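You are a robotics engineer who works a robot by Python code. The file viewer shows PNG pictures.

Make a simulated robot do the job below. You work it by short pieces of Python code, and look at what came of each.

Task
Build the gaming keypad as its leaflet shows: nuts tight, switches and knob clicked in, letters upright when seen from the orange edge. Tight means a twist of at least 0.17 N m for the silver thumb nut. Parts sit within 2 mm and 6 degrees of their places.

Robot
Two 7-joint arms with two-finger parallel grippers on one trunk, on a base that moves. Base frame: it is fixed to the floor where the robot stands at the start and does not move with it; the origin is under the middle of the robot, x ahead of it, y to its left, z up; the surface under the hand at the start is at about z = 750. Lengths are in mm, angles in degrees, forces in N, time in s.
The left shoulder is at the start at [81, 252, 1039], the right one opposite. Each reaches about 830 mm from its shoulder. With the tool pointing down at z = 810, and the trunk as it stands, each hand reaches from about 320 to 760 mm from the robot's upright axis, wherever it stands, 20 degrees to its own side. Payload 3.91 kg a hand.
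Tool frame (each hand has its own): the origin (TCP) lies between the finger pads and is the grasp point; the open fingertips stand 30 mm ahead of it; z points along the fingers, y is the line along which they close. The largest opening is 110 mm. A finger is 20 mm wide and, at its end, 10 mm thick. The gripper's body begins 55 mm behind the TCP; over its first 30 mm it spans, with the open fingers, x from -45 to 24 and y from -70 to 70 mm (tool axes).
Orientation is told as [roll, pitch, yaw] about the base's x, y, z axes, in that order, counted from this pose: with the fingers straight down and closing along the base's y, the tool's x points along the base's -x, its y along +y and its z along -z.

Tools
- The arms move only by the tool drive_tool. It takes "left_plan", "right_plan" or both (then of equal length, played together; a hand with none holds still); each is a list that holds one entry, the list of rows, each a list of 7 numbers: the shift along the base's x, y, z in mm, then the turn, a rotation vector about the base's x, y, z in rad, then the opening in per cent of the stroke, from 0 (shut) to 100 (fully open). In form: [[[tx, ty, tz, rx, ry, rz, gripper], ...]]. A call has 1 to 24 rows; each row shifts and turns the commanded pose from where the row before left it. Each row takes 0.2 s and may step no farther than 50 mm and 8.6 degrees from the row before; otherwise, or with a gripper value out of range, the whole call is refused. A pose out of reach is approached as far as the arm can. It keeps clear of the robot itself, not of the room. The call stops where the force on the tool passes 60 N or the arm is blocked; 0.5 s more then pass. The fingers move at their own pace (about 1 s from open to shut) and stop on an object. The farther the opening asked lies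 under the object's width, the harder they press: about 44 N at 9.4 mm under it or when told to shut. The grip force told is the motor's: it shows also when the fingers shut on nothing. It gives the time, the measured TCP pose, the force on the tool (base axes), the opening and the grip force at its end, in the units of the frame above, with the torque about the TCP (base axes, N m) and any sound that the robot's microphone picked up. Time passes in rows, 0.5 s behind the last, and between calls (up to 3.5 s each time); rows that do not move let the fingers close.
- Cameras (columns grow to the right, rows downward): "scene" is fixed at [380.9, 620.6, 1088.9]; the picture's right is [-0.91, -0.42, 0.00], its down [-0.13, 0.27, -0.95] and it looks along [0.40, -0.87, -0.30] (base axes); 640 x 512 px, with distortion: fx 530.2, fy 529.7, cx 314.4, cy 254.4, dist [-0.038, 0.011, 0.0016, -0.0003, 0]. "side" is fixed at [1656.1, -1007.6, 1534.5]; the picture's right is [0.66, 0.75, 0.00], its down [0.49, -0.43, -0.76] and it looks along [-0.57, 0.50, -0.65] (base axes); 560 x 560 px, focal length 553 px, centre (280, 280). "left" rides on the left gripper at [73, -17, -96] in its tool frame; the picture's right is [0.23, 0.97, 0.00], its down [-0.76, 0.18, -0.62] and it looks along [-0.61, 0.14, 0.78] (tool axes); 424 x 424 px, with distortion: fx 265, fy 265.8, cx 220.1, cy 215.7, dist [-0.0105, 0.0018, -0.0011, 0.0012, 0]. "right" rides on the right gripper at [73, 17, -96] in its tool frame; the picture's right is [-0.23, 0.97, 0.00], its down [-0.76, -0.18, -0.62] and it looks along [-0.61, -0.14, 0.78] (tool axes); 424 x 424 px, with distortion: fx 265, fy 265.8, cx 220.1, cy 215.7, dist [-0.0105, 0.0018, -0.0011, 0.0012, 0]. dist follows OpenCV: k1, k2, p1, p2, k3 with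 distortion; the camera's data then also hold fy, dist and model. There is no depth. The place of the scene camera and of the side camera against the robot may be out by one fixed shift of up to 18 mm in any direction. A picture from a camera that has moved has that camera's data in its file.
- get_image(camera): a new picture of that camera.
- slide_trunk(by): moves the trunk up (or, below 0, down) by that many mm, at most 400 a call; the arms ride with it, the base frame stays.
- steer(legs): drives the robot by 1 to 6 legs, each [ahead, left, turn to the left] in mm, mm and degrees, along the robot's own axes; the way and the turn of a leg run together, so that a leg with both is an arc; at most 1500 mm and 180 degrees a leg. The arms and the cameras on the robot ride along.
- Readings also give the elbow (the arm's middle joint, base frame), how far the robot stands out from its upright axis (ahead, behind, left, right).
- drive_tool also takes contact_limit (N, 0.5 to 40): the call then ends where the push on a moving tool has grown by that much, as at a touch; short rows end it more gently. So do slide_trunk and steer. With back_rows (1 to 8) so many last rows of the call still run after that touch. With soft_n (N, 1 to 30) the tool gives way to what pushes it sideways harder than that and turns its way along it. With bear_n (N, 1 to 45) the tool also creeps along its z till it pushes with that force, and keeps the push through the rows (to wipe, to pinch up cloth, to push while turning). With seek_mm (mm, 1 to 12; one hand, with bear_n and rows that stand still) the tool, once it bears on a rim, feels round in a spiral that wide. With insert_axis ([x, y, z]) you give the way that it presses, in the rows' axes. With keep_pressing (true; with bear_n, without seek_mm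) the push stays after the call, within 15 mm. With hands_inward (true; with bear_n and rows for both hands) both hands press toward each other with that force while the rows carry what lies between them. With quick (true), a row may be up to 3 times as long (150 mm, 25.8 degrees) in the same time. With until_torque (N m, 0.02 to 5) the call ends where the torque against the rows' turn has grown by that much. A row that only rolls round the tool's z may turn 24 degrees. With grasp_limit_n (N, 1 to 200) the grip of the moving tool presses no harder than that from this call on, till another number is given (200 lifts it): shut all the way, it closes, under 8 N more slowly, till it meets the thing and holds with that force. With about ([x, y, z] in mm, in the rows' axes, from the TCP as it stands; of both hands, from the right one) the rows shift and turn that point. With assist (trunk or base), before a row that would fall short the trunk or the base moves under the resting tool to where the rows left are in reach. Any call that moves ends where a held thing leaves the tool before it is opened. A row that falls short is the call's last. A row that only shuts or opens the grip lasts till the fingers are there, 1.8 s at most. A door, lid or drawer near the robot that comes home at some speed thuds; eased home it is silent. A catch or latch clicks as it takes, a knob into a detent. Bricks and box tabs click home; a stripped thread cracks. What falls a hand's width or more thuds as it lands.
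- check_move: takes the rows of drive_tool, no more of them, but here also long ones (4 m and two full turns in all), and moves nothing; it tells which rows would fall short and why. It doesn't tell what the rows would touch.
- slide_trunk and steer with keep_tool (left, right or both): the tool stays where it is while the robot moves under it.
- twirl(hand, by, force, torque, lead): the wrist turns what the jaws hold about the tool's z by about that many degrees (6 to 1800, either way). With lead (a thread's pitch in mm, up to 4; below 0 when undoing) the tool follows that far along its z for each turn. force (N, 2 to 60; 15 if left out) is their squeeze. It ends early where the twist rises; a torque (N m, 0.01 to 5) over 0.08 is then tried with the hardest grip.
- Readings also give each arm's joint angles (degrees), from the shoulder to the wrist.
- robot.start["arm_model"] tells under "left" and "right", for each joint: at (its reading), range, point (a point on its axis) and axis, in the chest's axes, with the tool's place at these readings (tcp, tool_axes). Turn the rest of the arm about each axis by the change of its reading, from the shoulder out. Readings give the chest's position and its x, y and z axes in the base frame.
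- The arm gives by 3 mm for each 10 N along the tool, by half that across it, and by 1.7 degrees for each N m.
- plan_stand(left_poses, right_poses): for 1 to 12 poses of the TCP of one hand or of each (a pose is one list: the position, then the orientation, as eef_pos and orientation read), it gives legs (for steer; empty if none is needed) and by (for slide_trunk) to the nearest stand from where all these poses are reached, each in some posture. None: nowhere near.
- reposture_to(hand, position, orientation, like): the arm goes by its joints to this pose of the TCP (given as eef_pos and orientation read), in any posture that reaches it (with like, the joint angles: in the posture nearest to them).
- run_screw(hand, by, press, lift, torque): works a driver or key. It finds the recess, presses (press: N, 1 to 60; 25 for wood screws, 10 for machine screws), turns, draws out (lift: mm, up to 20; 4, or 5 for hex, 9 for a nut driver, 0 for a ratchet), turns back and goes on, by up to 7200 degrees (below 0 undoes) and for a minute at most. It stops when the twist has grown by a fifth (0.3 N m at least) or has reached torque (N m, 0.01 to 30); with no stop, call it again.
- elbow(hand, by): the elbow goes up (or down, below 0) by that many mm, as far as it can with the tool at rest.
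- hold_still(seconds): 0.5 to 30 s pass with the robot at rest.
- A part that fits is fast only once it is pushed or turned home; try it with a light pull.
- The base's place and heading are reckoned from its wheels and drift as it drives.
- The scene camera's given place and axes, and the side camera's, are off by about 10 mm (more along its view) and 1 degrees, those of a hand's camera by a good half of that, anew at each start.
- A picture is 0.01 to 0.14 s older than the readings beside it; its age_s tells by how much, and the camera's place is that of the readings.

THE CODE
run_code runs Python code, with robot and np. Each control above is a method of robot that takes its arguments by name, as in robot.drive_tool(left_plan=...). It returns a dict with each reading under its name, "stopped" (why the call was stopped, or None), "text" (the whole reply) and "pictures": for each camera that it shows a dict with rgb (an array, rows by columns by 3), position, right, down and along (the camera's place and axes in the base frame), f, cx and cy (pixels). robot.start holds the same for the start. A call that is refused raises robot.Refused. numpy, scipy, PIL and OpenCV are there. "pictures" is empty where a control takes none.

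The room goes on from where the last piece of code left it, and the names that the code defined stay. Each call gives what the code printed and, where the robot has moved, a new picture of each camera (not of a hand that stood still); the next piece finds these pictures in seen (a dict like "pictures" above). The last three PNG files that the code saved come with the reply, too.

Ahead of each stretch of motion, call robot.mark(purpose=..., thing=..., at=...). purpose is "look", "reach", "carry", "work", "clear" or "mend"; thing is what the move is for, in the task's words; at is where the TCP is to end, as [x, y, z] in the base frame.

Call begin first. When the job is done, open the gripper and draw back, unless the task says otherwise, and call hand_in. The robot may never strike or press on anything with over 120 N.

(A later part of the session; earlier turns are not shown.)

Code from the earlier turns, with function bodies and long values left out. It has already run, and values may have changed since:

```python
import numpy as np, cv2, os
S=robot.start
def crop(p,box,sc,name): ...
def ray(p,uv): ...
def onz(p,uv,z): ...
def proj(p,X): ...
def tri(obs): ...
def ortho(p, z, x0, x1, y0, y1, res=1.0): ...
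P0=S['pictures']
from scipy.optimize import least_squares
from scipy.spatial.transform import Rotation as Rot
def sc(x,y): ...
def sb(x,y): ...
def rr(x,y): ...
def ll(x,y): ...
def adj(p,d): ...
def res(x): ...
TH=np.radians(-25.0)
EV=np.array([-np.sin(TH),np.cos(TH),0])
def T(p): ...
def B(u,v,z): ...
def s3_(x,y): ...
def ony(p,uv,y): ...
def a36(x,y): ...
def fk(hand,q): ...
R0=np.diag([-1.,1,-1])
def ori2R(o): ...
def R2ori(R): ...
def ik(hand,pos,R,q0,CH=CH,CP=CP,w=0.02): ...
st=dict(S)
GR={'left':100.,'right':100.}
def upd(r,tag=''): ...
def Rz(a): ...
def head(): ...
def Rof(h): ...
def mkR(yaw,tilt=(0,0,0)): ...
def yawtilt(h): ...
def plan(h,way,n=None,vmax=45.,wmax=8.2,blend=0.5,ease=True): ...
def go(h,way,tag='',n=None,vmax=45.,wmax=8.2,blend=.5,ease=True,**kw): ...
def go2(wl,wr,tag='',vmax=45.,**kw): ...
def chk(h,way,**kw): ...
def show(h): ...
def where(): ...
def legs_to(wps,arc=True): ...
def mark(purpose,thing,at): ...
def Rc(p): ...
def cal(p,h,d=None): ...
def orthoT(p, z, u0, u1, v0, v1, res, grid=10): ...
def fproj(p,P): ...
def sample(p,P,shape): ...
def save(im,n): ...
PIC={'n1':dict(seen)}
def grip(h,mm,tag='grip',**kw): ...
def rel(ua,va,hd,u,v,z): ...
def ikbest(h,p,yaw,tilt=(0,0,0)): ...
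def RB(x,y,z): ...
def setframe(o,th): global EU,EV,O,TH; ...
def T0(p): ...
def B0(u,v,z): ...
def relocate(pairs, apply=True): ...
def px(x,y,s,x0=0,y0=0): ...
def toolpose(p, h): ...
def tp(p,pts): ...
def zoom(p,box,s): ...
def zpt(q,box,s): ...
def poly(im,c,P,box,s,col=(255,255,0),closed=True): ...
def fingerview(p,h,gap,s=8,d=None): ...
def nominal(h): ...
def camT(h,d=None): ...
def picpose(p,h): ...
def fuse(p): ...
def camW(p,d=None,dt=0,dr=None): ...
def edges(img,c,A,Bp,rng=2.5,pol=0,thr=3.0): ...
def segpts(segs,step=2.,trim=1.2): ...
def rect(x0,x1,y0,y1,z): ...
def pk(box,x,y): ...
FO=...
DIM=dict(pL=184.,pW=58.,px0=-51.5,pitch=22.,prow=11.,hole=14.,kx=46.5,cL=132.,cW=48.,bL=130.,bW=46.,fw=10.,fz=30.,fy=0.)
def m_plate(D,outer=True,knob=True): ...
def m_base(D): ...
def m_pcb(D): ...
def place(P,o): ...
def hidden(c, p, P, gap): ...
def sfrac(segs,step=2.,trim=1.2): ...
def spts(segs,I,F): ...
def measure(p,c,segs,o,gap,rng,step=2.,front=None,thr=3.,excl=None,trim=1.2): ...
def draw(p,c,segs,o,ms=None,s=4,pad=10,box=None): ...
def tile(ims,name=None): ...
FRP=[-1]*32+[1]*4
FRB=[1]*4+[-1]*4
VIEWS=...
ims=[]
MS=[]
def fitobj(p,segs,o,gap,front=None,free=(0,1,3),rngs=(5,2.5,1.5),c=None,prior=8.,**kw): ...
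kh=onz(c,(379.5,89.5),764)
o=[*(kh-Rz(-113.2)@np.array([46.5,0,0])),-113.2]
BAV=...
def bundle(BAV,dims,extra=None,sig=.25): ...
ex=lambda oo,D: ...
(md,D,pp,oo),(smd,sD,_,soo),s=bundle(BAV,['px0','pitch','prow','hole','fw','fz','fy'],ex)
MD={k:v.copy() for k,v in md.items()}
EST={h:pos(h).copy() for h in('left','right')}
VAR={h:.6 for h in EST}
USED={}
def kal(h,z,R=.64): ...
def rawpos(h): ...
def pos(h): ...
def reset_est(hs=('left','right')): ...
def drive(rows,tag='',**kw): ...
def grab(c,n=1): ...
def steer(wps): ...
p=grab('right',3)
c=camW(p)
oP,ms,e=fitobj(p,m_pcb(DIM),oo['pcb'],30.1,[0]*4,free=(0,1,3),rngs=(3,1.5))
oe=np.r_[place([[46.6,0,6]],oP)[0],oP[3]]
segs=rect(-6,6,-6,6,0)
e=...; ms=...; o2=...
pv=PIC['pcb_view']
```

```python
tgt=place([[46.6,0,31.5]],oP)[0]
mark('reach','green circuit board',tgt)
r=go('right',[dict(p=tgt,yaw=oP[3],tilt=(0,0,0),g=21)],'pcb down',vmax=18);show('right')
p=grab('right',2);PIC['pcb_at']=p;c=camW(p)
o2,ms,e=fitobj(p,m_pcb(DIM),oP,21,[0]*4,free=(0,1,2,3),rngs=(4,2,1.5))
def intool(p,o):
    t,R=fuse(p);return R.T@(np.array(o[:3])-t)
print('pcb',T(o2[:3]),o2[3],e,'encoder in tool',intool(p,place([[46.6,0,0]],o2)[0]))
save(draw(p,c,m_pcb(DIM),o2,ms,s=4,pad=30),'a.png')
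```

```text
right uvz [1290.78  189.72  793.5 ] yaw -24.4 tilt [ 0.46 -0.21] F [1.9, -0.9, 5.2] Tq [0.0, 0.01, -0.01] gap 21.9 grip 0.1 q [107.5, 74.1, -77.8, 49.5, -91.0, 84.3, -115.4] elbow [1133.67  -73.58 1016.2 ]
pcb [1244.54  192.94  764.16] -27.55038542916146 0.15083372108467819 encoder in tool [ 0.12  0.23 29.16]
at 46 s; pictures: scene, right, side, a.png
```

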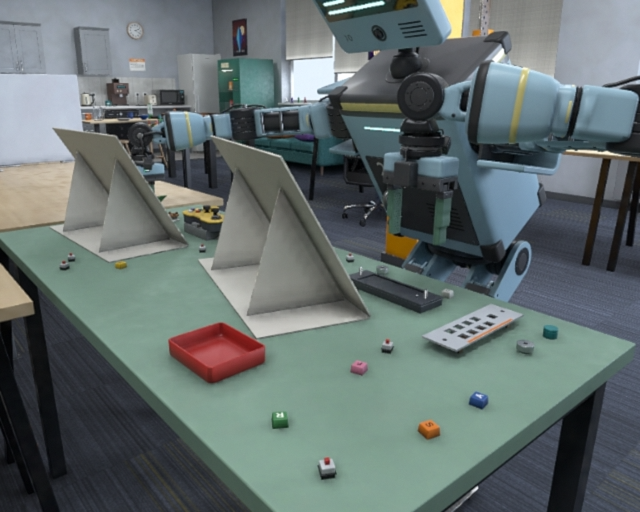

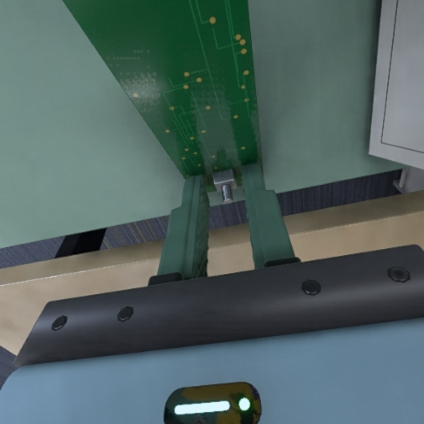

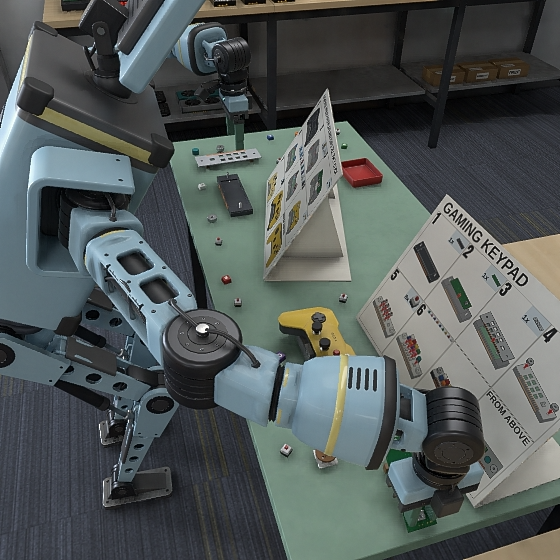

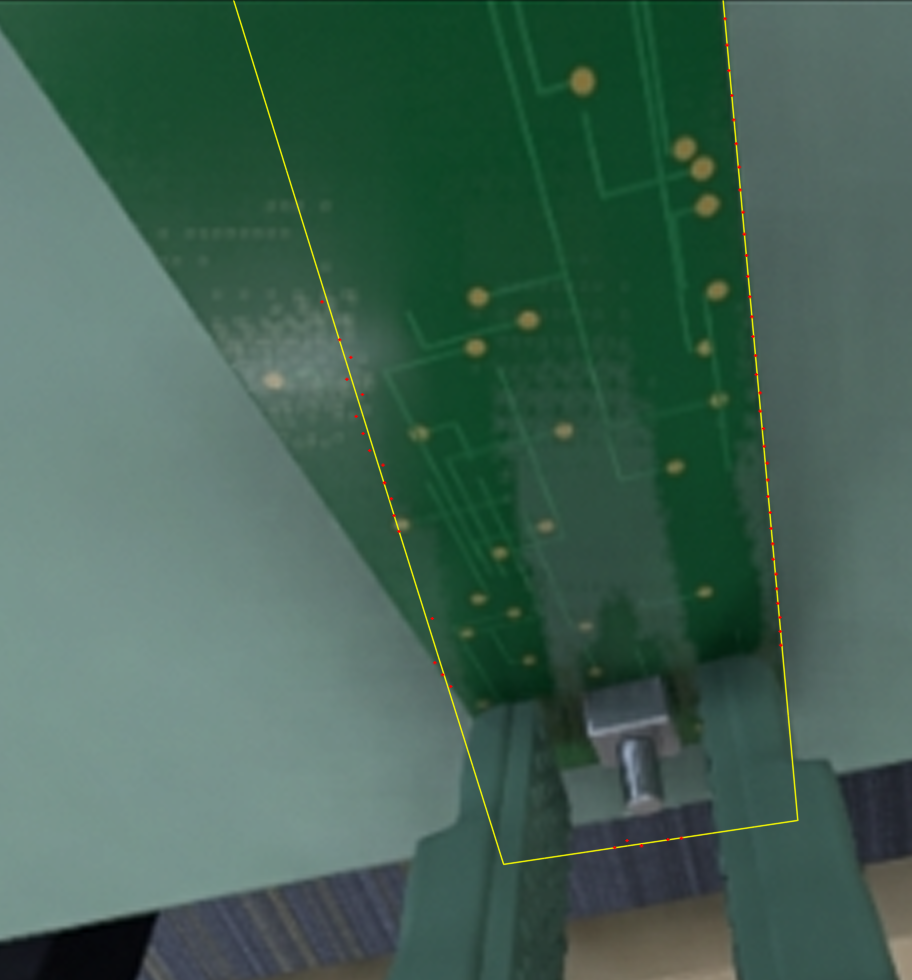

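```python
p2=PIC['pcb_pre2'];c2=camW(p2)
d1=[(308,123),(347,153),(304,180),(140,202),(254,282),(378,293),(512,269),(479,355),(495,202),(500,134),(484,41),(233,406),(363,427),(321,461),(521,554),(405,593),(300,531),(333,561),(287,586)]
d2=[(478,297),(528,320),(475,347),(272,381),(419,433),(563,431),(718,399),(675,467),(704,348),(717,290),(707,205),(401,524),(546,526),(500,553),(704,592),(586,626),(478,599),(514,612),(466,633)]
DOT=np.array([Rz(-oP[3])@(onz(c2,px(x,y,5,130,0),oP[2])-oP[:3]) for x,y in d1])
p=PIC['pcb_at'];c=camW(p)
Q=fproj(c,place(np.array(m_pcb(DIM)).reshape(-1,3),o2));box=np.r_[np.clip(Q.min(0)-30,0,424),np.clip(Q.max(0)+30,0,424)].astype(int);print(box)
uv=np.array([px(x,y,4,box[0],box[1]) for x,y in d2])
def fit6(c,P,uv,o):
    s=least_squares(lambda x:(fproj(c,place(P,x))-uv).ravel(),o);return s.x,np.abs(s.fun).max()
o6,e=fit6(c,DOT,uv,np.r_[oP[:3]+[0,0,20],oP[3],EV[0]*25,EV[1]*25]);print(T(o6[:3]),o6[3:],e)
for x in(-65,0,20,30,36.6,46.6,56.6,65):
    q=place([[x,0,0]],o6)[0];print(x,T(q),intool(p,q))
ps=grab('side',3);crop(ps,(350,420,500,550),8,'a.png');crop(p,(150,130,300,240),8,'b.png');print(st['right_force'])
```

```text
[ 67   0 295 245]
[1249.81  191.36  779.46] [-24.57  12.78  28.3 ] 0.3873848925087202
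-65 [1194.12  191.43  812.99] [ 97.05   1.86 -19.7 ]
0 [1249.81  191.36  779.46] [41.38  1.35 13.85]
20 [1266.94  191.34  769.15] [24.25  1.19 24.17]
30 [1275.51  191.34  763.99] [15.69  1.11 29.34]
36.6 [1281.16  191.33  760.58] [10.04  1.06 32.74]
46.6 [1289.73  191.32  755.43] [ 1.47  0.98 37.91]
56.6 [1298.3   191.31  750.27] [-7.09  0.9  43.07]
65 [1305.49  191.3   745.93] [-14.29   0.84  47.4 ]
[1.9, -0.9, 5.2]
at 46 s; pictures: a.png, b.png
```

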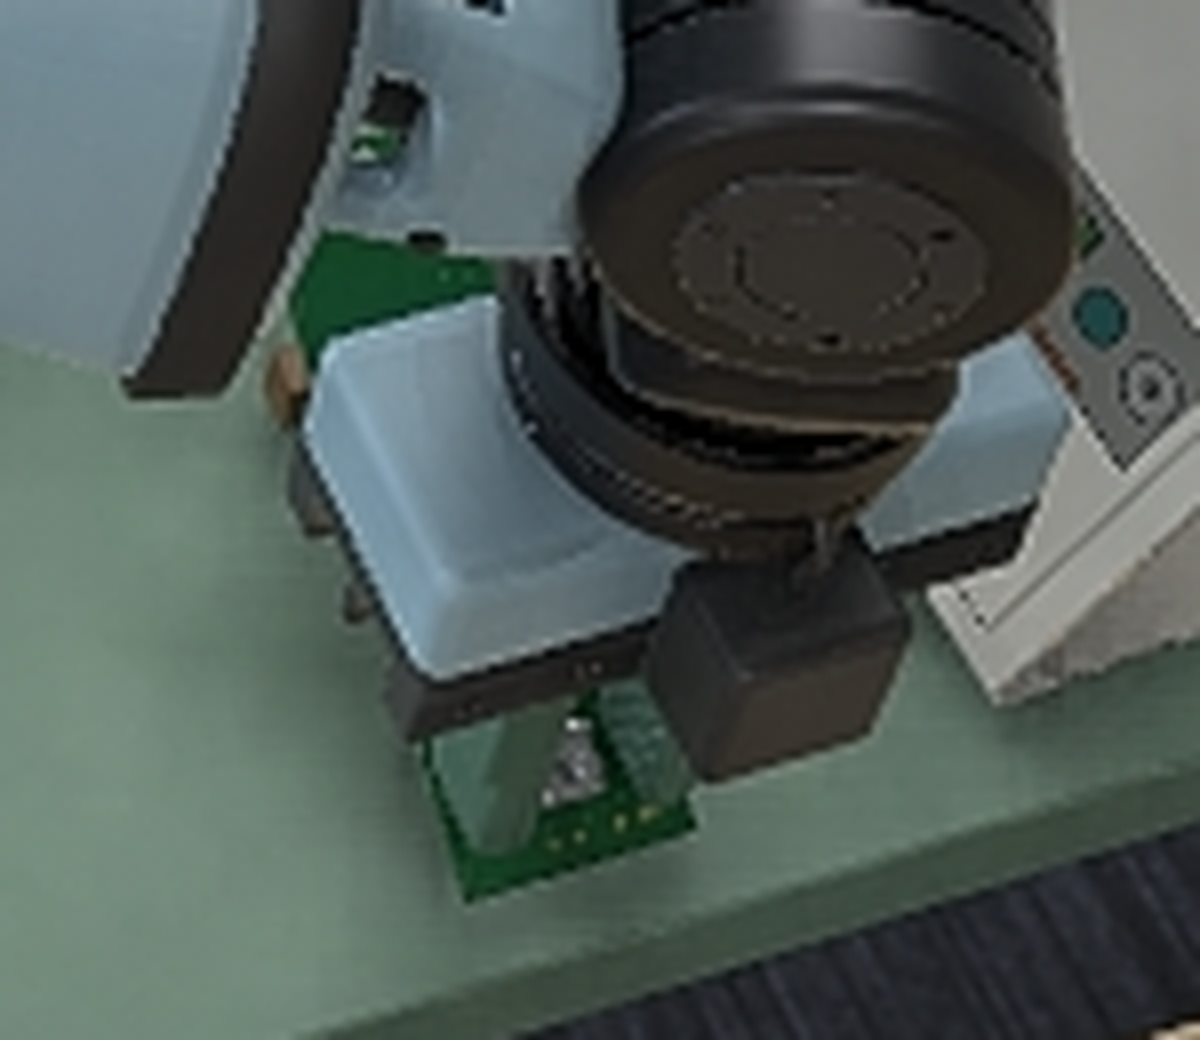

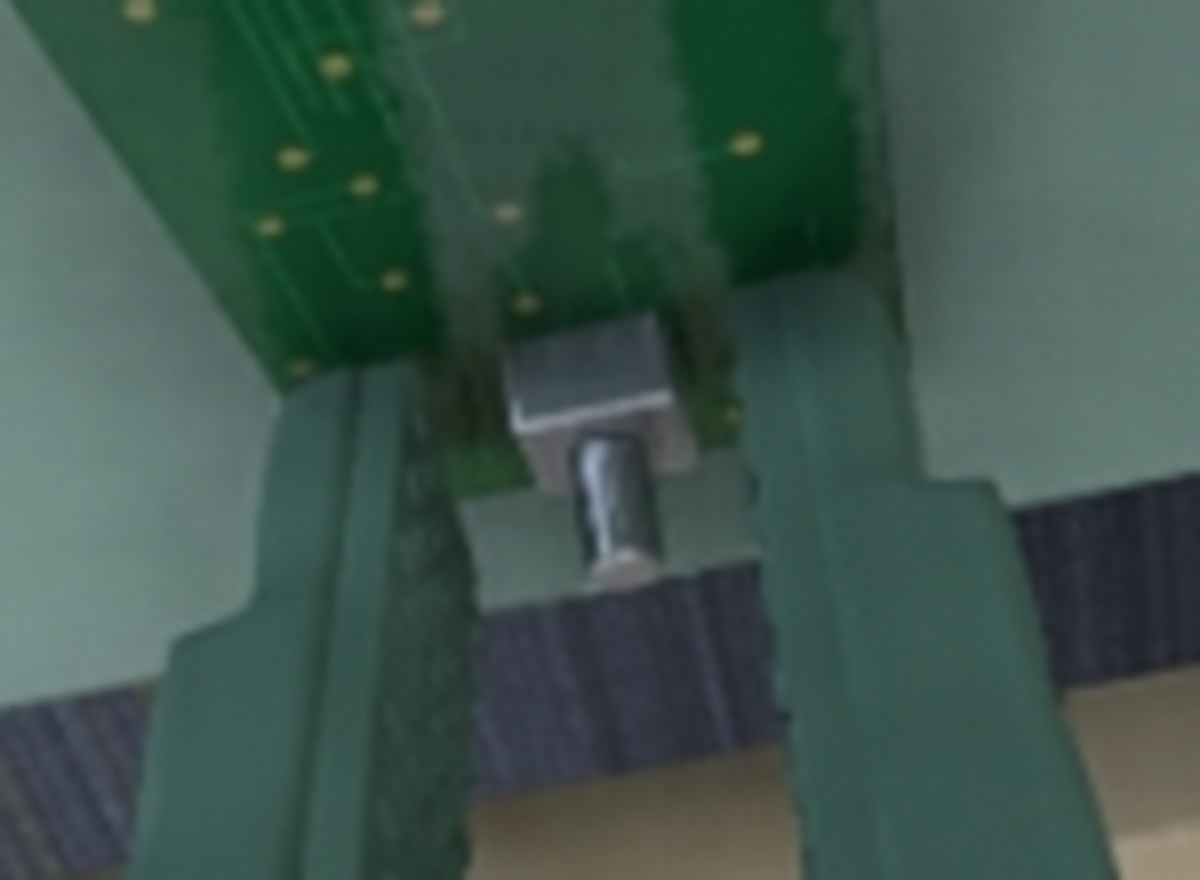

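```python
for h in MD: MD[h][2]-=2.7
DIM['fz']=27.3
mark('mend','green circuit board',tgt+[0,0,3])
g=GR['right']
r=drive({'right':[[0,0,.8,0,0,0,g]]+[[0,0,.25,0,0,0,g]]*9},'ease up');show('right')
p=grab('right',2);PIC['pcb_at2']=p;c=camW(p)
o2,ms,e=fitobj(p,m_pcb(DIM),oP+[0,0,2.7,0],21,[0]*4,free=(0,1,2,3),rngs=(5,3,2,1.5))
print('pcb',T(o2[:3]),o2[3],e,'encoder in tool',intool(p,place([[46.6,0,0]],o2)[0]))
save(draw(p,c,m_pcb(DIM),o2,ms,s=4,pad=30),'a.png')
```

```text
right uvz [1288.32  191.75  794.71] yaw -24.3 tilt [ 0.18 -0.08] F [-1.3, -0.5, 1.3] Tq [-0.01, 0.02, -0.03] gap 21.9 grip 0.2 q [107.7, 74.0, -77.8, 49.7, -91.2, 84.7, -115.2] elbow [1133.12  -72.84 1014.1 ]
pcb [1239.83  192.43  765.35] -24.361402110249287 0.23967194411756215 encoder in tool [ 2.92  1.11 29.91]
at 49 s; pictures: scene, side, a.png
```

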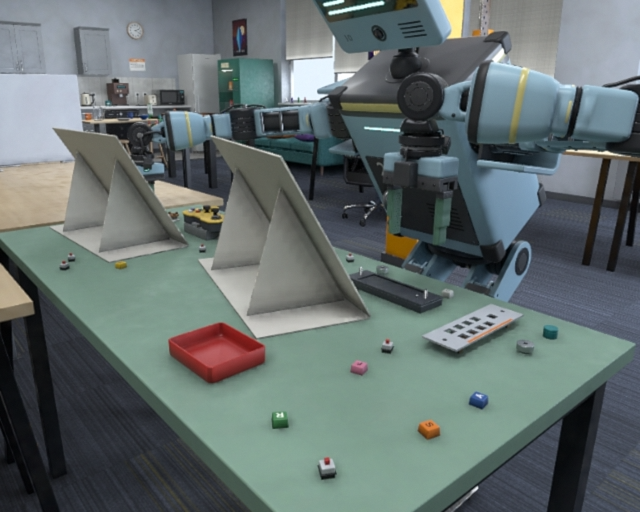

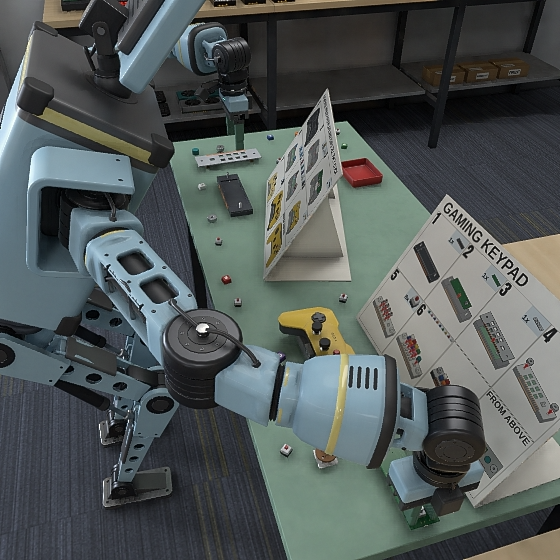

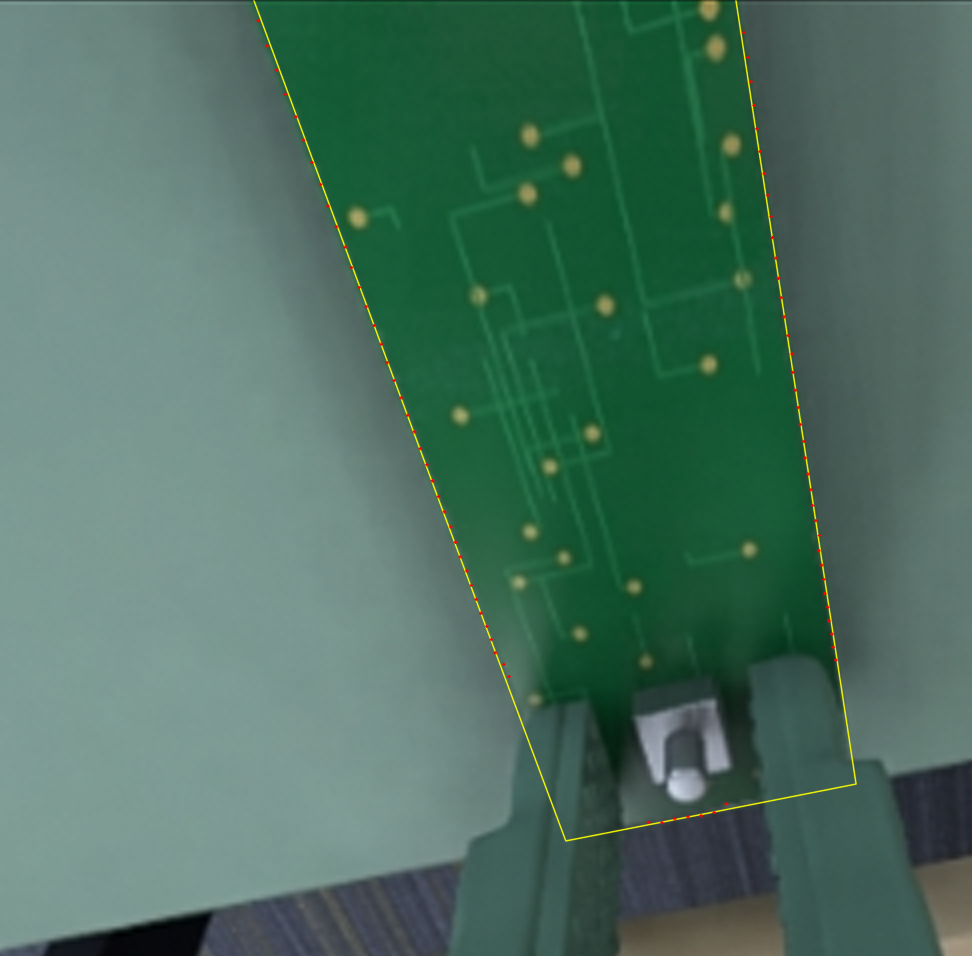

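```python
def dots(p,c,P,o,win=4):
    im=p['rgb'].astype(float);g=im[...,0]-.3*im[...,1]-.3*im[...,2];q=fproj(c,place(P,o));out=[];ok=[]
    for x,y in q:
        good=True
        for it in range(3):
            X,Y=int(round(x)),int(round(y))
            if not(win<=X<424-win and win<=Y<424-win):good=False;break
            w=g[Y-win:Y+win+1,X-win:X+win+1];b=np.median(w);pk_=w.max();w=np.clip(w-b-.3*(pk_-b),0,None)
            if pk_-b<20:good=False;break
            yy,xx=np.mgrid[Y-win:Y+win+1,X-win:X+win+1];x=(w*xx).sum()/w.sum();y=(w*yy).sum()/w.sum()
        out.append((x,y));ok.append(good)
    return np.array(out),np.array(ok)
p2=PIC['pcb_pre2'];c2=camW(p2);oP=oP+[0,0,2.7,0]
q,ok=dots(p2,c2,DOT,oP,3);DOT=np.array([Rz(-oP[3])@(onz(c2,a,oP[2])-oP[:3]) for a in q])[ok]
def pcbpose(p,o,c=None):
    c=camW(p) if c is None else c;o=np.r_[o,0,0][:6]
    for w in(6,4):
        q,ok=dots(p,c,DOT,o,w);s=least_squares(lambda x:(fproj(c,place(DOT[ok],x))-q[ok]).ravel(),o,loss='cauchy',f_scale=.3);o=s.x
    return o,ok.sum(),np.median(np.abs(s.fun))
o6,n,e=pcbpose(p,o2);print(T(o6[:3]),o6[3:],n,e)
for x in(-65,0,36.6,46.6,56.6,65):
    q=place([[x,0,0]],o6)[0];print(x,T(q),intool(p,q))
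```

```text
[1242.27  192.46  764.92] [-24.56   0.97   2.07] 19 0.030713911722223486
-65 [1177.32  192.46  767.5 ] [112.03   1.42  27.77]
0 [1242.27  192.46  764.92] [47.08  1.15 30.35]
36.6 [1278.84  192.45  763.46] [10.51  1.   31.81]
46.6 [1288.83  192.45  763.06] [ 0.52  0.96 32.2 ]
56.6 [1298.82  192.45  762.66] [-9.47  0.92 32.6 ]
65 [1307.21  192.45  762.33] [-17.87   0.88  32.93]
at 49 s; pictures: none, as the robot has not moved
```

```python
def bright(im,g=2.2): return np.clip(im.astype(float)*g,0,255).astype(np.uint8)
tile([bright(zoom(P0['scene'],(395,130,480,225),9),2.)],'a.png')
ps=grab('scene',4);tile([bright(zoom(ps,(380,180,470,255),12),2.)],'b.png')
pl=grab('left',4)
tile([bright(zoom(pl,(95,120,160,190),11),1.7),bright(zoom(pl,(275,155,340,225),11),1.7)],'c.png')
```

```text
at 49 s; pictures: a.png, b.png, c.png
```

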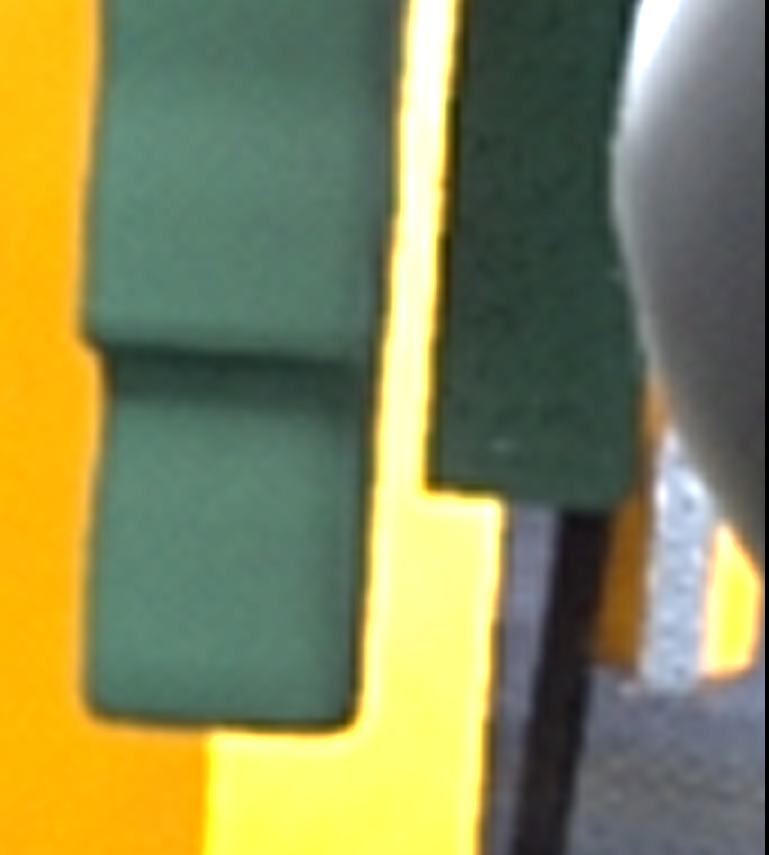

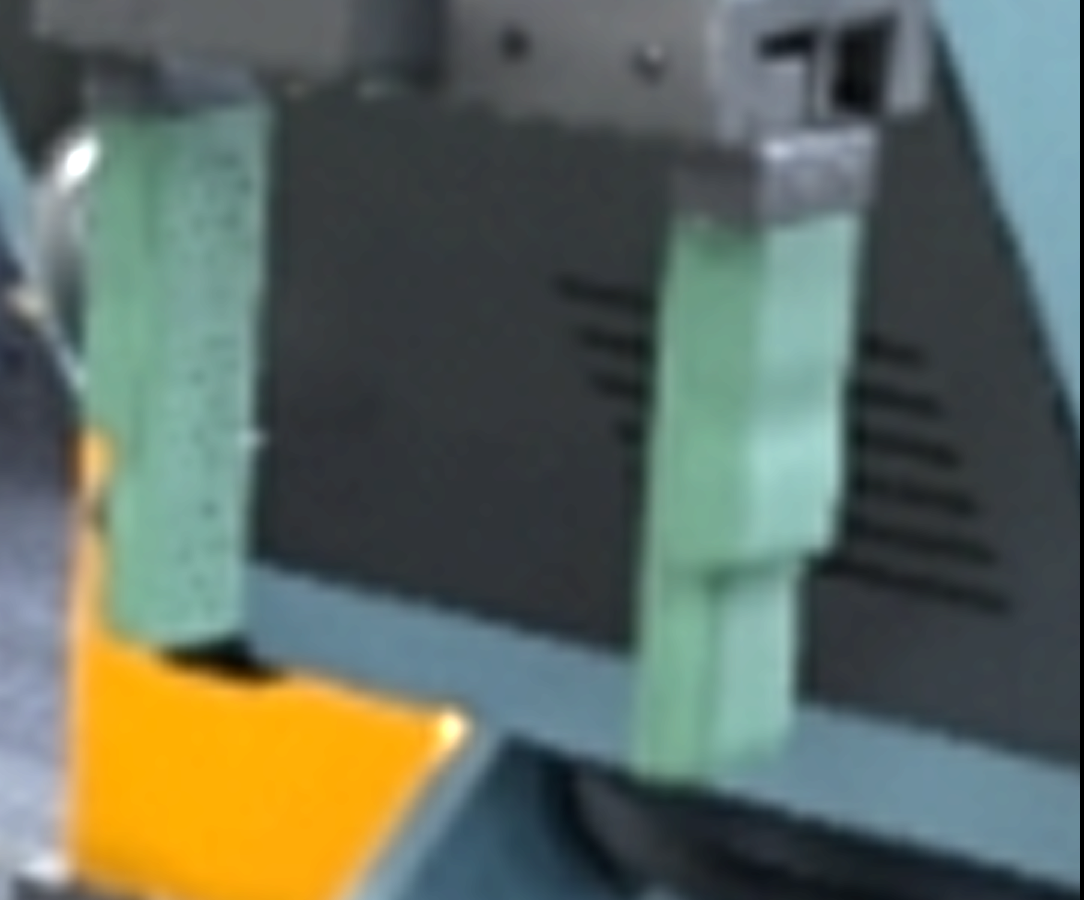

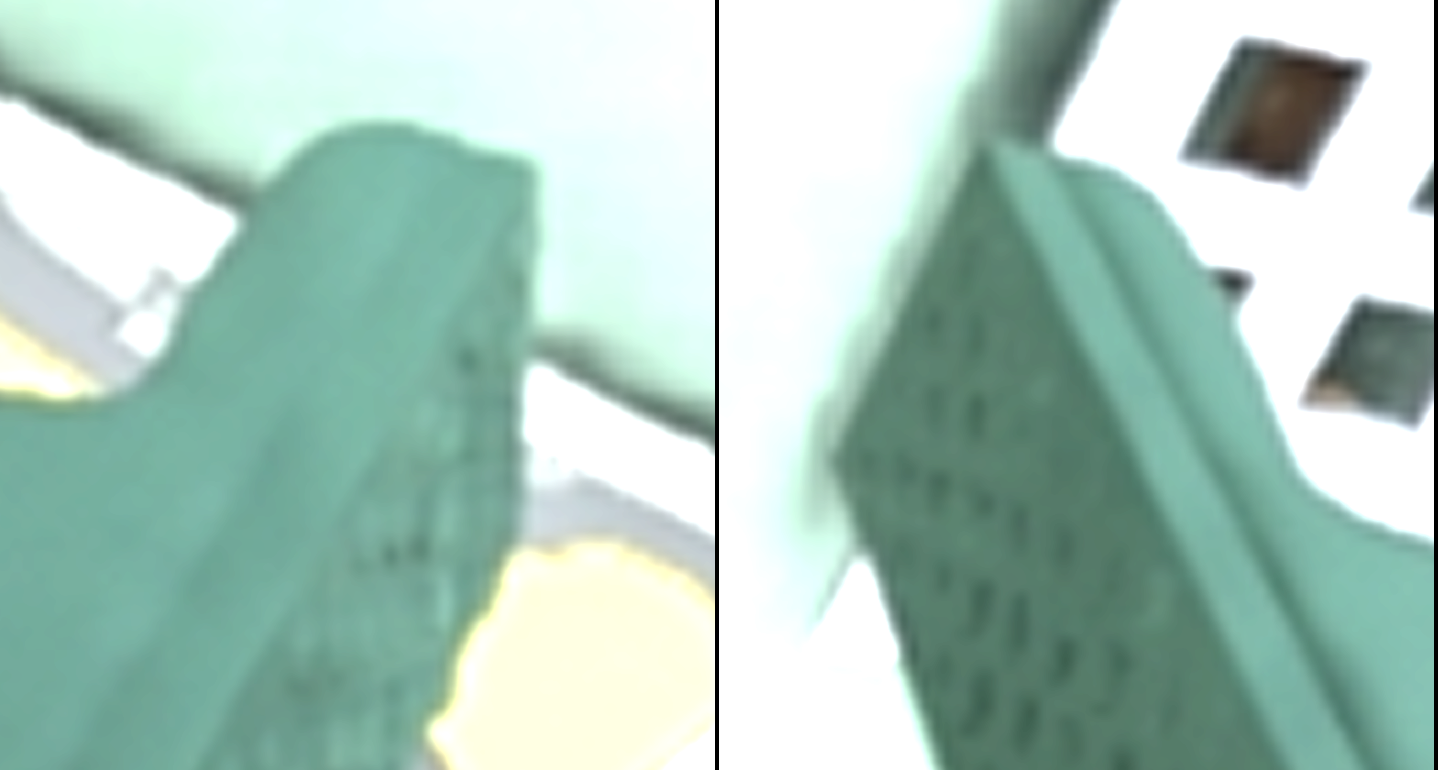

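```python
mark('reach','green circuit board',pos('right'))
r=grip('right',0);show('right')
mark('carry','green circuit board',B(407,128,795))
r=go('right',[dict(d=[0,0,35])],'pcb lift',vmax=15);show('right')
p=grab('right',3);PIC['pcb_held']=p
o6b,n,e=pcbpose(p,o6+[0,0,35,0,0,0]);print(T(o6b[:3]),o6b[3:],n,e)
for x in(-65,0,36.6,46.6,56.6,65):
    q=place([[x,0,0]],o6b)[0];print(x,T(q),intool(p,q))
save(draw(p,camW(p),m_pcb(DIM),o6b,None,s=4,pad=30),'a.png')
```

```text
right uvz [1289.53  191.    795.17] yaw -24.3 tilt [0.22 0.01] F [0.1, -0.4, 0.7] Tq [-0.03, 0.02, -0.02] gap 10.7 grip 43.9 q [107.7, 74.1, -77.8, 49.7, -91.1, 84.7, -115.4] elbow [1135.73  -74.72 1013.8 ]
right uvz [1289.24  190.97  829.94] yaw -24.3 tilt [ 0.18 -0.08] F [0.0, 0.7, -0.1] Tq [0.0, 0.0, -0.01] gap 10.7 grip 44.2 q [111.6, 75.1, -76.2, 51.5, -93.6, 89.5, -114.4] elbow [1131.04  -75.99 1023.7 ]
[1241.15  191.82  799.62] [-25.57   0.91   2.02] 19 0.03389349452980639
-65 [1176.21  192.97  802.13] [112.49   2.51  28.03]
0 [1241.15  191.82  799.62] [47.55  1.09 30.47]
36.6 [1277.72  191.17  798.2 ] [10.98  0.28 31.85]
46.6 [1287.71  191.    797.81] [ 0.99  0.06 32.23]
56.6 [1297.7   190.82  797.43] [-9.   -0.16 32.6 ]
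65 [1306.09  190.67  797.1 ] [-17.39  -0.34  32.92]
at 50 s; pictures: scene, right, side, a.png
```

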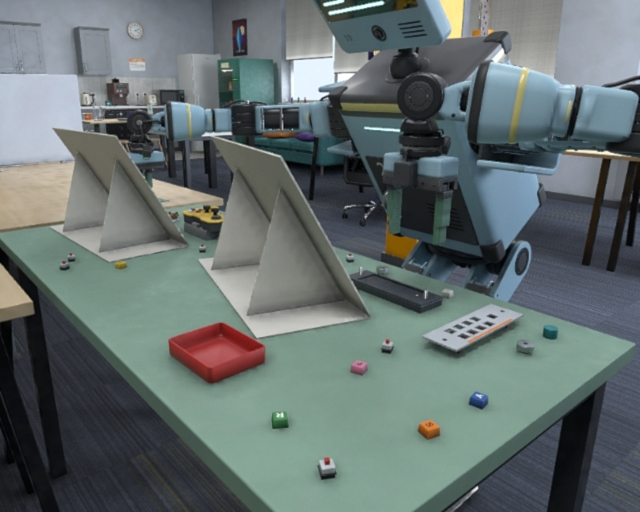

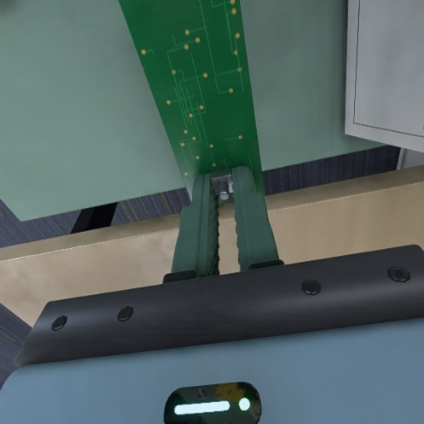

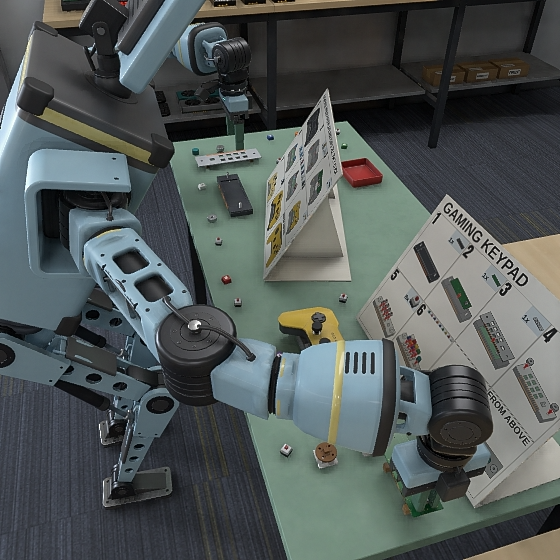

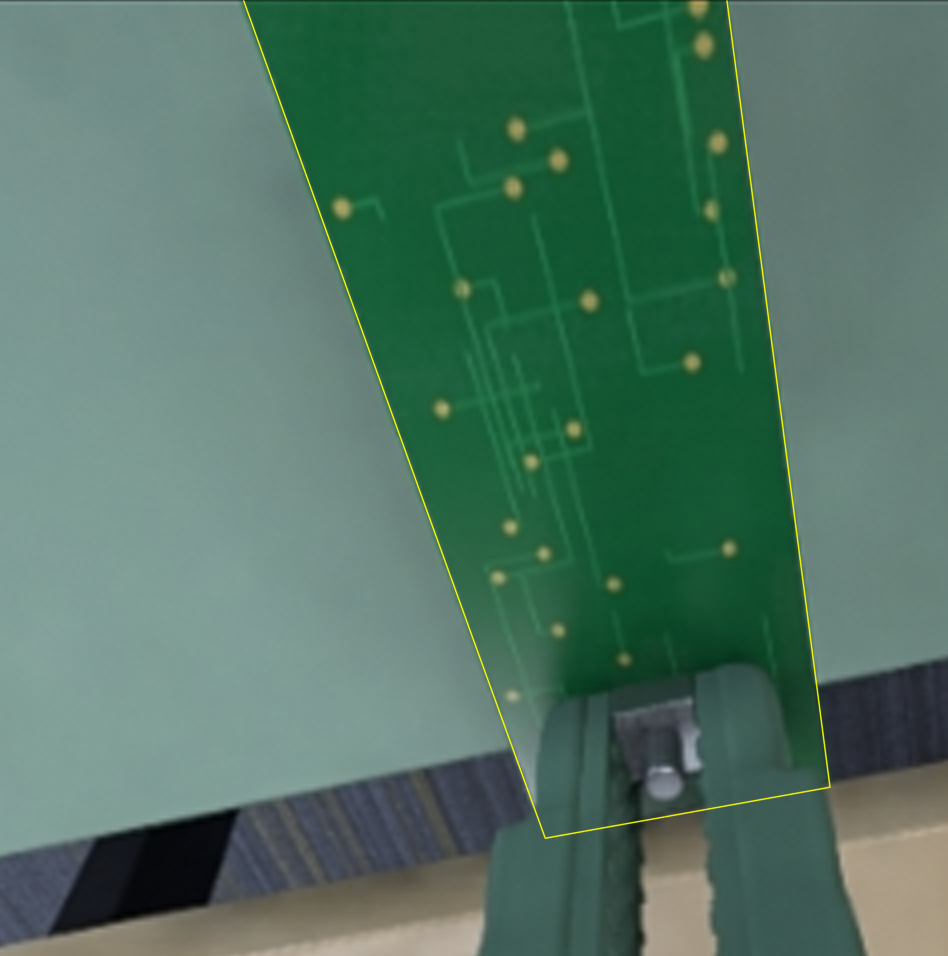

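```python
def quad(a,b,c,d,st_=12):
    a,b,c,d=map(np.array,(a,b,c,d));n=int(max(np.linalg.norm(b-a),np.linalg.norm(c-d))/st_)+2;m=int(max(np.linalg.norm(d-a),np.linalg.norm(c-b))/st_)+2
    s=np.linspace(0,1,n)[:,None,None];t=np.linspace(0,1,m)[None,:,None]
    return ((1-t)*((1-s)*a+s*b)+t*((1-s)*d+s*c)).reshape(-1,3)
from scipy.spatial import cKDTree
OBS=[quad((309,237,750),(710,118,750),(750,263,1010),(354,380,1010)),quad((875,267,750),(1295,276,750),(1291,425,1010),(870,416,1010))]
for f0,t0,b0 in(((389,213,750),(421,320,945),(442,392,750)),((630,142,750),(662,249,945),(683,321,750)),((958,269,750),(956,381,945),(954,456,750)),((1211,274,750),(1209,386,945),(1207,461,750))): OBS.append(quad(f0,b0,t0,t0))
OBS.append(quad((880,100,815),(1060,100,815),(1060,215,815),(880,215,815)))
TREE=cKDTree(np.vstack(OBS))
def boxpts(x0,x1,y0,y1,z0,z1): return np.array([(x,y,z) for x in np.linspace(x0,x1,4) for y in np.linspace(y0,y1,6) for z in np.linspace(z0,z1,4)],float)
GP=np.vstack([boxpts(-30,26,-74,74,-55,-112),boxpts(-62,-20,-22,22,-48,-100),boxpts(55,98,-35,35,-82,-130)])
def clear(h,way,stand=None,verbose=True,**kw):
    rows=plan(h,way,**kw);q=np.array(st[h+'_joint angles'],float);P=pos(h);R=Rof(h)
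    CHc=np.array(st['chest axes']).T;CPc=np.array(st['chest position']);best={};emax=0
    for i,rw in enumerate(rows):
        P=P+rw[:3];R=Rot.from_rotvec(rw[3:6]).as_matrix()@R
        q,e=ik(h,P,R,q,CHc,CPc,w=.01);emax=max(emax,e);J=[CHc@x+CPc for x in fk(h,q)[2]];g=rw[6]*1.1/2
        parts=dict(upper=(np.linspace(J[1],J[3],8),55),elbow=(J[3][None],64),fore=(np.linspace(J[3],J[5],8)[1:-1],60),wrist=(np.linspace(J[5],P-120*R[:,2],4),52),body=(GP@R.T+P,0),
                   fing=(np.vstack([boxpts(-10,10,-g-11,g+11,0,30),boxpts(-10,10,-g-20,g+20,-55,0)])@R.T+P,0))
        for k,(pts,rad) in parts.items():
            d=TREE.query(T(pts))[0].min()-rad
            if k not in best or d<best[k][0]:best[k]=(round(float(d)),i)
    if verbose:print(h,'clearance',best,'of',len(rows),'ik err',round(emax,1),'q',q.round().tolist(),'elbow',T(J[3]).round())
    return best
PCBT=(intool(p,o6b[:3]),fuse(p)[1].T@(Rot.from_rotvec(np.radians([o6b[4],o6b[5],0])).as_matrix()@Rz(o6b[3])))
def level_for(Rrel,yaw):
    R=Rz(yaw)@Rrel.T;z=R[:,2];d=np.array([0,0,-1.]);ax=np.cross(d,z);s=np.linalg.norm(ax);t=ax/s*np.arctan2(s,d@z)
    Q=Rot.from_rotvec(-t).as_matrix()@R@R0.T;return np.degrees(np.arctan2(Q[1,0],Q[0,0])),np.degrees(t),R
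yw,tl,Rw=level_for(PCBT[1],oo['base1'][3]);print(yw,tl)
way=[dict(p=B(1250,160,905),r=50),dict(p=B(800,90,900)),dict(p=B(535,118,850),yaw=yw,tilt=tl)]
clear('right',way);print(chk('right',way))
r=go('right',way,'pcb carry');show('right')
if not r['stopped']:
    steer([(448,-262,65.3)]);show('left');show('right')
    PIC['pcb_over']=grab('right',3);PIC['l_plate']=grab('left',3)
```

```text
-23.843174556832885 [-0.64 -2.08 -0.  ]
right clearance {'upper': (84, 19), 'elbow': (75, 19), 'fore': (56, 19), 'wrist': (91, 14), 'body': (43, 14), 'fing': (56, 10)} of 20 ik err 0.0 q [119.0, 7.0, -85.0, 108.0, -93.0, 98.0, 10.0] elbow [ 834.  143. 1013.]
every row is in reach
right uvz [536.73 117.03 850.28] yaw -24.0 tilt [-0.75 -2.18] F [0.1, -0.7, -0.7] Tq [0.0, 0.02, 0.01] gap 10.7 grip 44.1 q [119.4, 7.3, -86.2, 108.4, -92.8, 96.8, 10.1] elbow [ 834.77  142.02 1018.9 ]
None
robot uv [ 447.99 -264.22] heading 65.6 chest [581.1, -601.2, 1050.1] out [472.0, 315.0, 602.0, 324.0]
left uvz [165.33 156.25 904.2 ] yaw 67.1 tilt [0.13 0.05] F [-0.1, -0.4, -0.4] Tq [0.01, 0.03, 0.01] gap 80.2 grip 0.1 q [130.2, 63.7, -87.3, 126.1, -82.4, 95.2, -115.6] elbow [ -93.14   -6.67 1064.6 ]
right uvz [410.11 124.37 850.5 ] yaw -23.7 tilt [-0.61 -2.14] F [-0.4, -0.7, 0.4] Tq [-0.02, 0.0, -0.03] gap 10.7 grip 43.9 q [119.4, 7.3, -86.2, 108.3, -92.8, 96.7, 10.0] elbow [ 706.13  149.99 1017.3 ]
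at 57 s; pictures: scene, right, left, side
```

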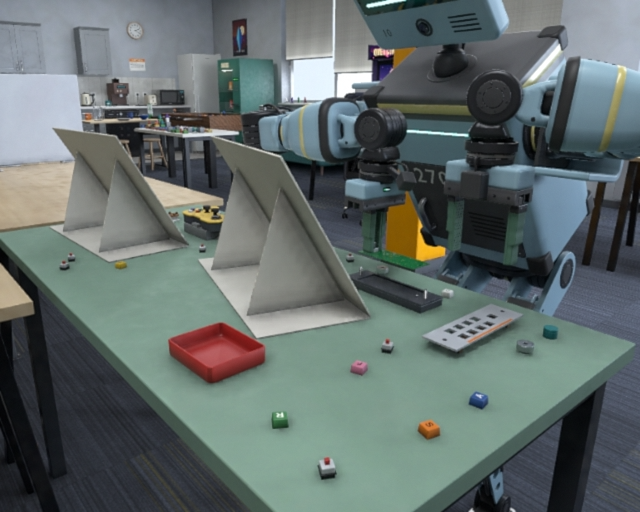

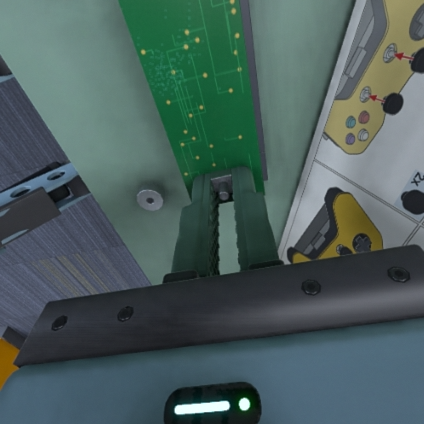

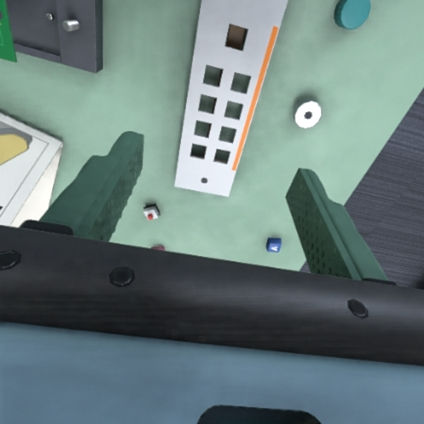

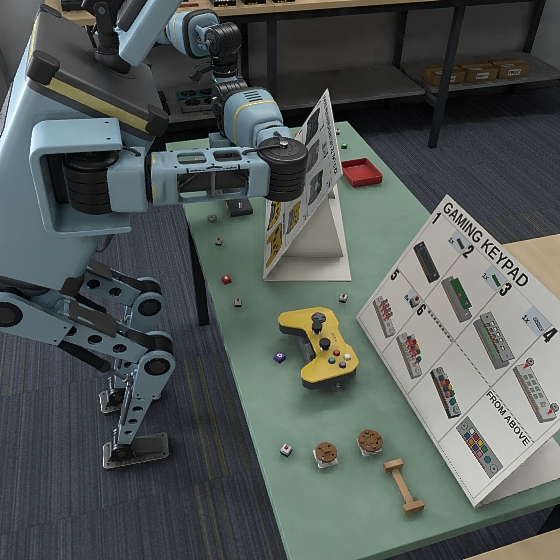

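```python
pl=PIC['l_plate'];cl=camW(pl);pr=PIC['pcb_over'];cr=camW(pr)
o=oo['plate1']+[0,0,2.7,0];kh=onz(cl,(236,37),765.3);o[:3]=kh-Rz(o[3])@np.array([46.6,0,0])
oPl,ms,e=fitobj(pl,m_plate(DIM),o,80.2,FRP,free=(0,1,2,3),rngs=(4,2,1.5));print('plate',T(oPl[:3]),oPl[3],e)
im1=draw(pl,cl,m_plate(DIM),oPl,ms,s=4)
dyaw=oPl[3]-oo['plate1'][3];ob=np.r_[oPl[:3]+Rz(dyaw)@(oo['base1'][:3]-oo['plate1'][:3]),oo['base1'][3]+dyaw];print('base pred',T(ob[:3]),ob[3])
oB,ms,e=fitobj(pl,m_base(DIM),ob,80.2,FRB,free=(0,1,3),rngs=(4,2,1.5),excl=lambda P,I:P[:,0]>-55);print('base L',T(oB[:3]),oB[3],e,T(place([[-92,0,0]],oB)[0]))
im2=draw(pl,cl,m_base(DIM),oB,ms,s=6,box=(0,0,125,90))
oB2,ms,e=fitobj(pr,m_base(DIM),ob,10.7,FRB,free=(0,1,3),rngs=(4,2,1.5),excl=lambda P,I:I!=2);print('base R',T(oB2[:3]),oB2[3],e)
im3=draw(pr,cr,m_base(DIM),oB2,ms,s=4,box=(200,0,300,220))
tile([im1,im2,im3],'a.png')
t,R=fuse(pr);o=np.r_[t+R@PCBT[0],-25,0,0];o6,n,e=pcbpose(pr,o);print('pcb',T(o6[:3]),o6[3:],n,e,intool(pr,o6[:3]),PCBT[0])
```

```text
plate [164.88 154.41 765.03] -112.98055805587336 0.08899772804127404
base pred [358.55 128.19 765.83] -25.020385958574245
base L [358.46 127.95 765.83] -25.093843485844406 0.08578612835513408 [266.46 128.82 765.83]
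base R [358.55 126.85 765.83] -25.383180420483527 0.08768111003906548
pcb [363.31 124.72 818.11] [-24.87  -0.08  -0.11] 19 0.030801933382655022 [47.59  1.   30.46] [47.55  1.09 30.47]
at 57 s; pictures: a.png
```

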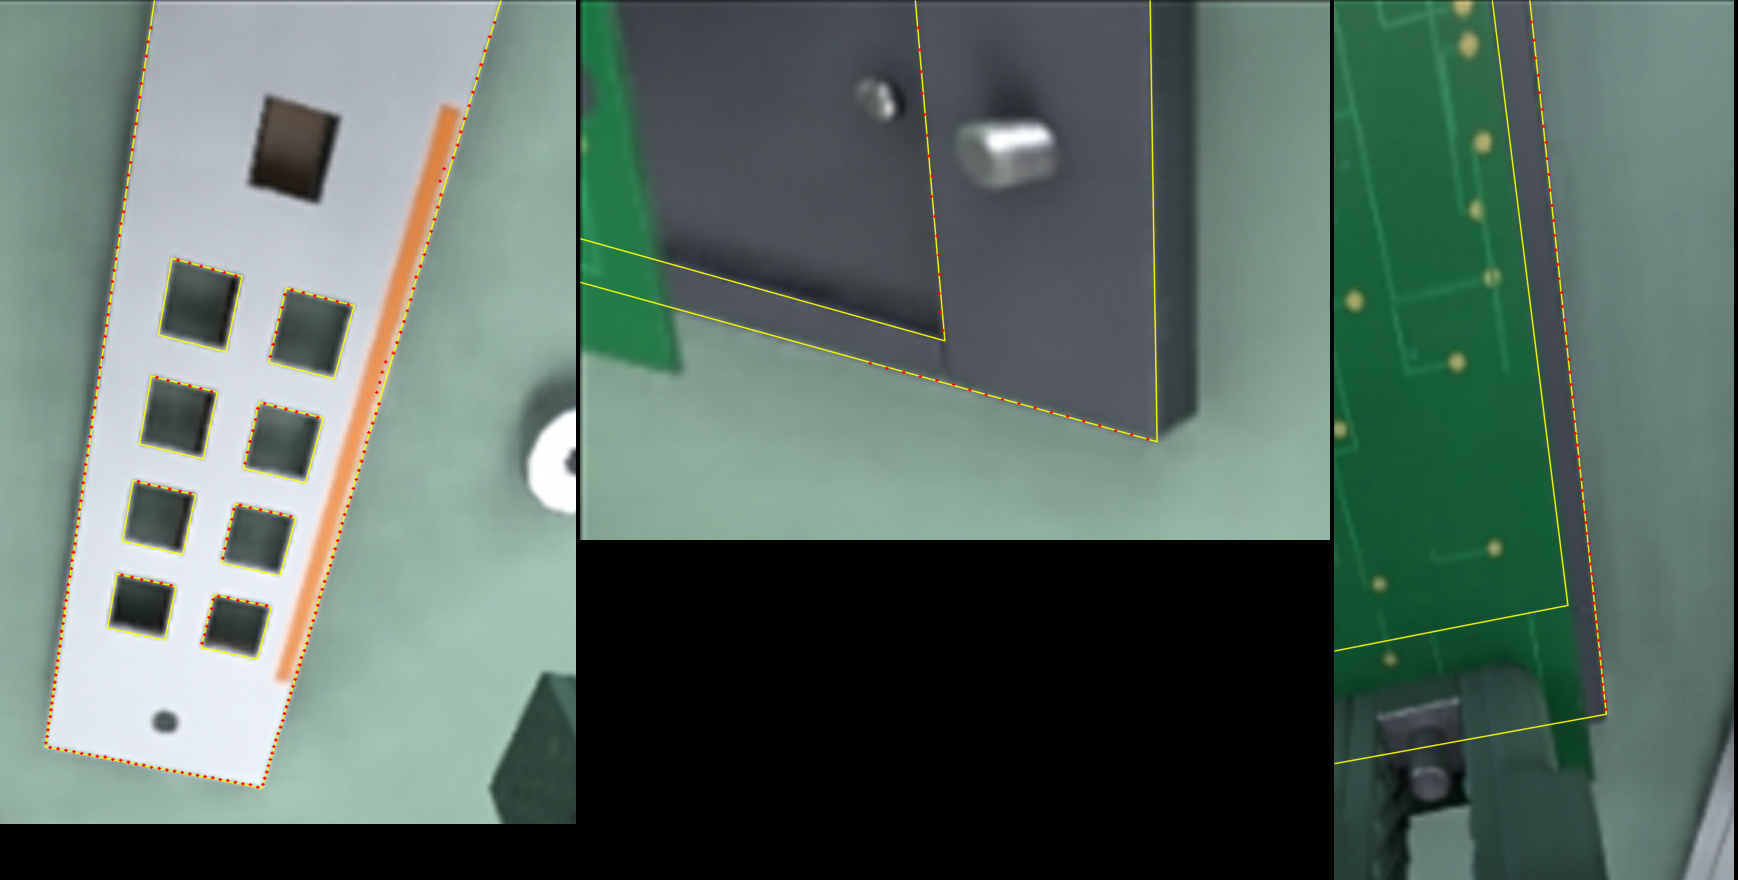

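```python
oB=np.r_[(oB[:3]+oB2[:3])/2,-25.15]
def shift_held(h,onow,otgt,tag='',vmax=20,lift=None,**kw):
    """move so that held thing at pose onow (xyz,yaw[,tx,ty]) comes to otgt, level"""
    Rn=Rz(onow[3])
    if len(onow)>4:Rn=Rot.from_rotvec(np.radians([onow[4],onow[5],0])).as_matrix()@Rn
    dR=Rz(otgt[3])@Rn.T;P=np.array(otgt[:3])+dR@(pos(h)-onow[:3]);y,t=yawtilt(h)
    rv=np.degrees(Rot.from_matrix(dR).as_rotvec())
    w=dict(p=P,yaw=y+rv[2],tilt=t+[rv[0],rv[1],0])
    way=[w] if lift is None else [dict(w,p=P+[0,0,lift],r=lift),w]
    return go(h,way,tag,vmax=vmax,**kw)
r=shift_held('right',o6,oB+[0,0,5,0],'pcb lower',lift=15);show('right')
pr=grab('right',3);pl=grab('left',3);cr=camW(pr);cl=camW(pl);PIC['pcb_low']=pr;PIC['pcb_low_l']=pl
t,R=fuse(pr);o6,n,e=pcbpose(pr,np.r_[t+R@PCBT[0],-25,0,0]);print('pcb',T(o6[:3]),o6[3:],n,e)
oB2,ms,e=fitobj(pr,m_base(DIM),oB,10.7,FRB,free=(0,1,2,3),rngs=(3,2,1.5),excl=lambda P,I:I>3);print('base R',T(oB2[:3]),oB2[3],e,np.bincount(ms[0]))
im3=draw(pr,cr,m_base(DIM),oB2,ms,s=4,box=(90,0,300,240))
oBl,ms,e=fitobj(pl,m_base(DIM),oB,80.2,FRB,free=(0,1,3),rngs=(3,2,1.5),excl=lambda P,I:(P[:,0]>-30)|(I>3));print('base L',T(oBl[:3]),oBl[3],e)
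im2=draw(pl,cl,m_base(DIM),oBl,ms,s=8,box=(0,0,115,80))
oPc,ms,e=fitobj(pl,m_pcb(DIM),o6[:4],80.2,[0]*4,free=(0,1),rngs=(3,2,1.5));print('pcb L',T(oPc[:3]),oPc[3],e)
im1=draw(pl,cl,m_pcb(DIM),oPc,ms,s=8,box=(0,0,115,80))
tile([im3,np.vstack([im1,im2])],'a.png')
```

```text
right uvz [404.36 126.77 803.33] yaw -23.7 tilt [-0.61 -2.14] F [0.3, -1.0, 0.0] Tq [0.02, 0.0, 0.01] gap 10.7 grip 43.6 q [115.3, 6.6, -90.5, 106.4, -98.2, 93.2, 9.0] elbow [704.68 146.91 992.6 ]
pcb [357.73 127.14 771.26] [-24.86  -0.07  -0.1 ] 19 0.02750172547816021
base R [358.43 127.56 766.72] -25.328177163962533 0.10369142113295919 [49  0 43]
base L [358.5  128.4  765.83] -25.068336039692447 0.0788426645593613
pcb L [358.65 127.44 771.26] -24.860044701877367 0.16313267452238245
at 58 s; pictures: scene, right, side, a.png
```

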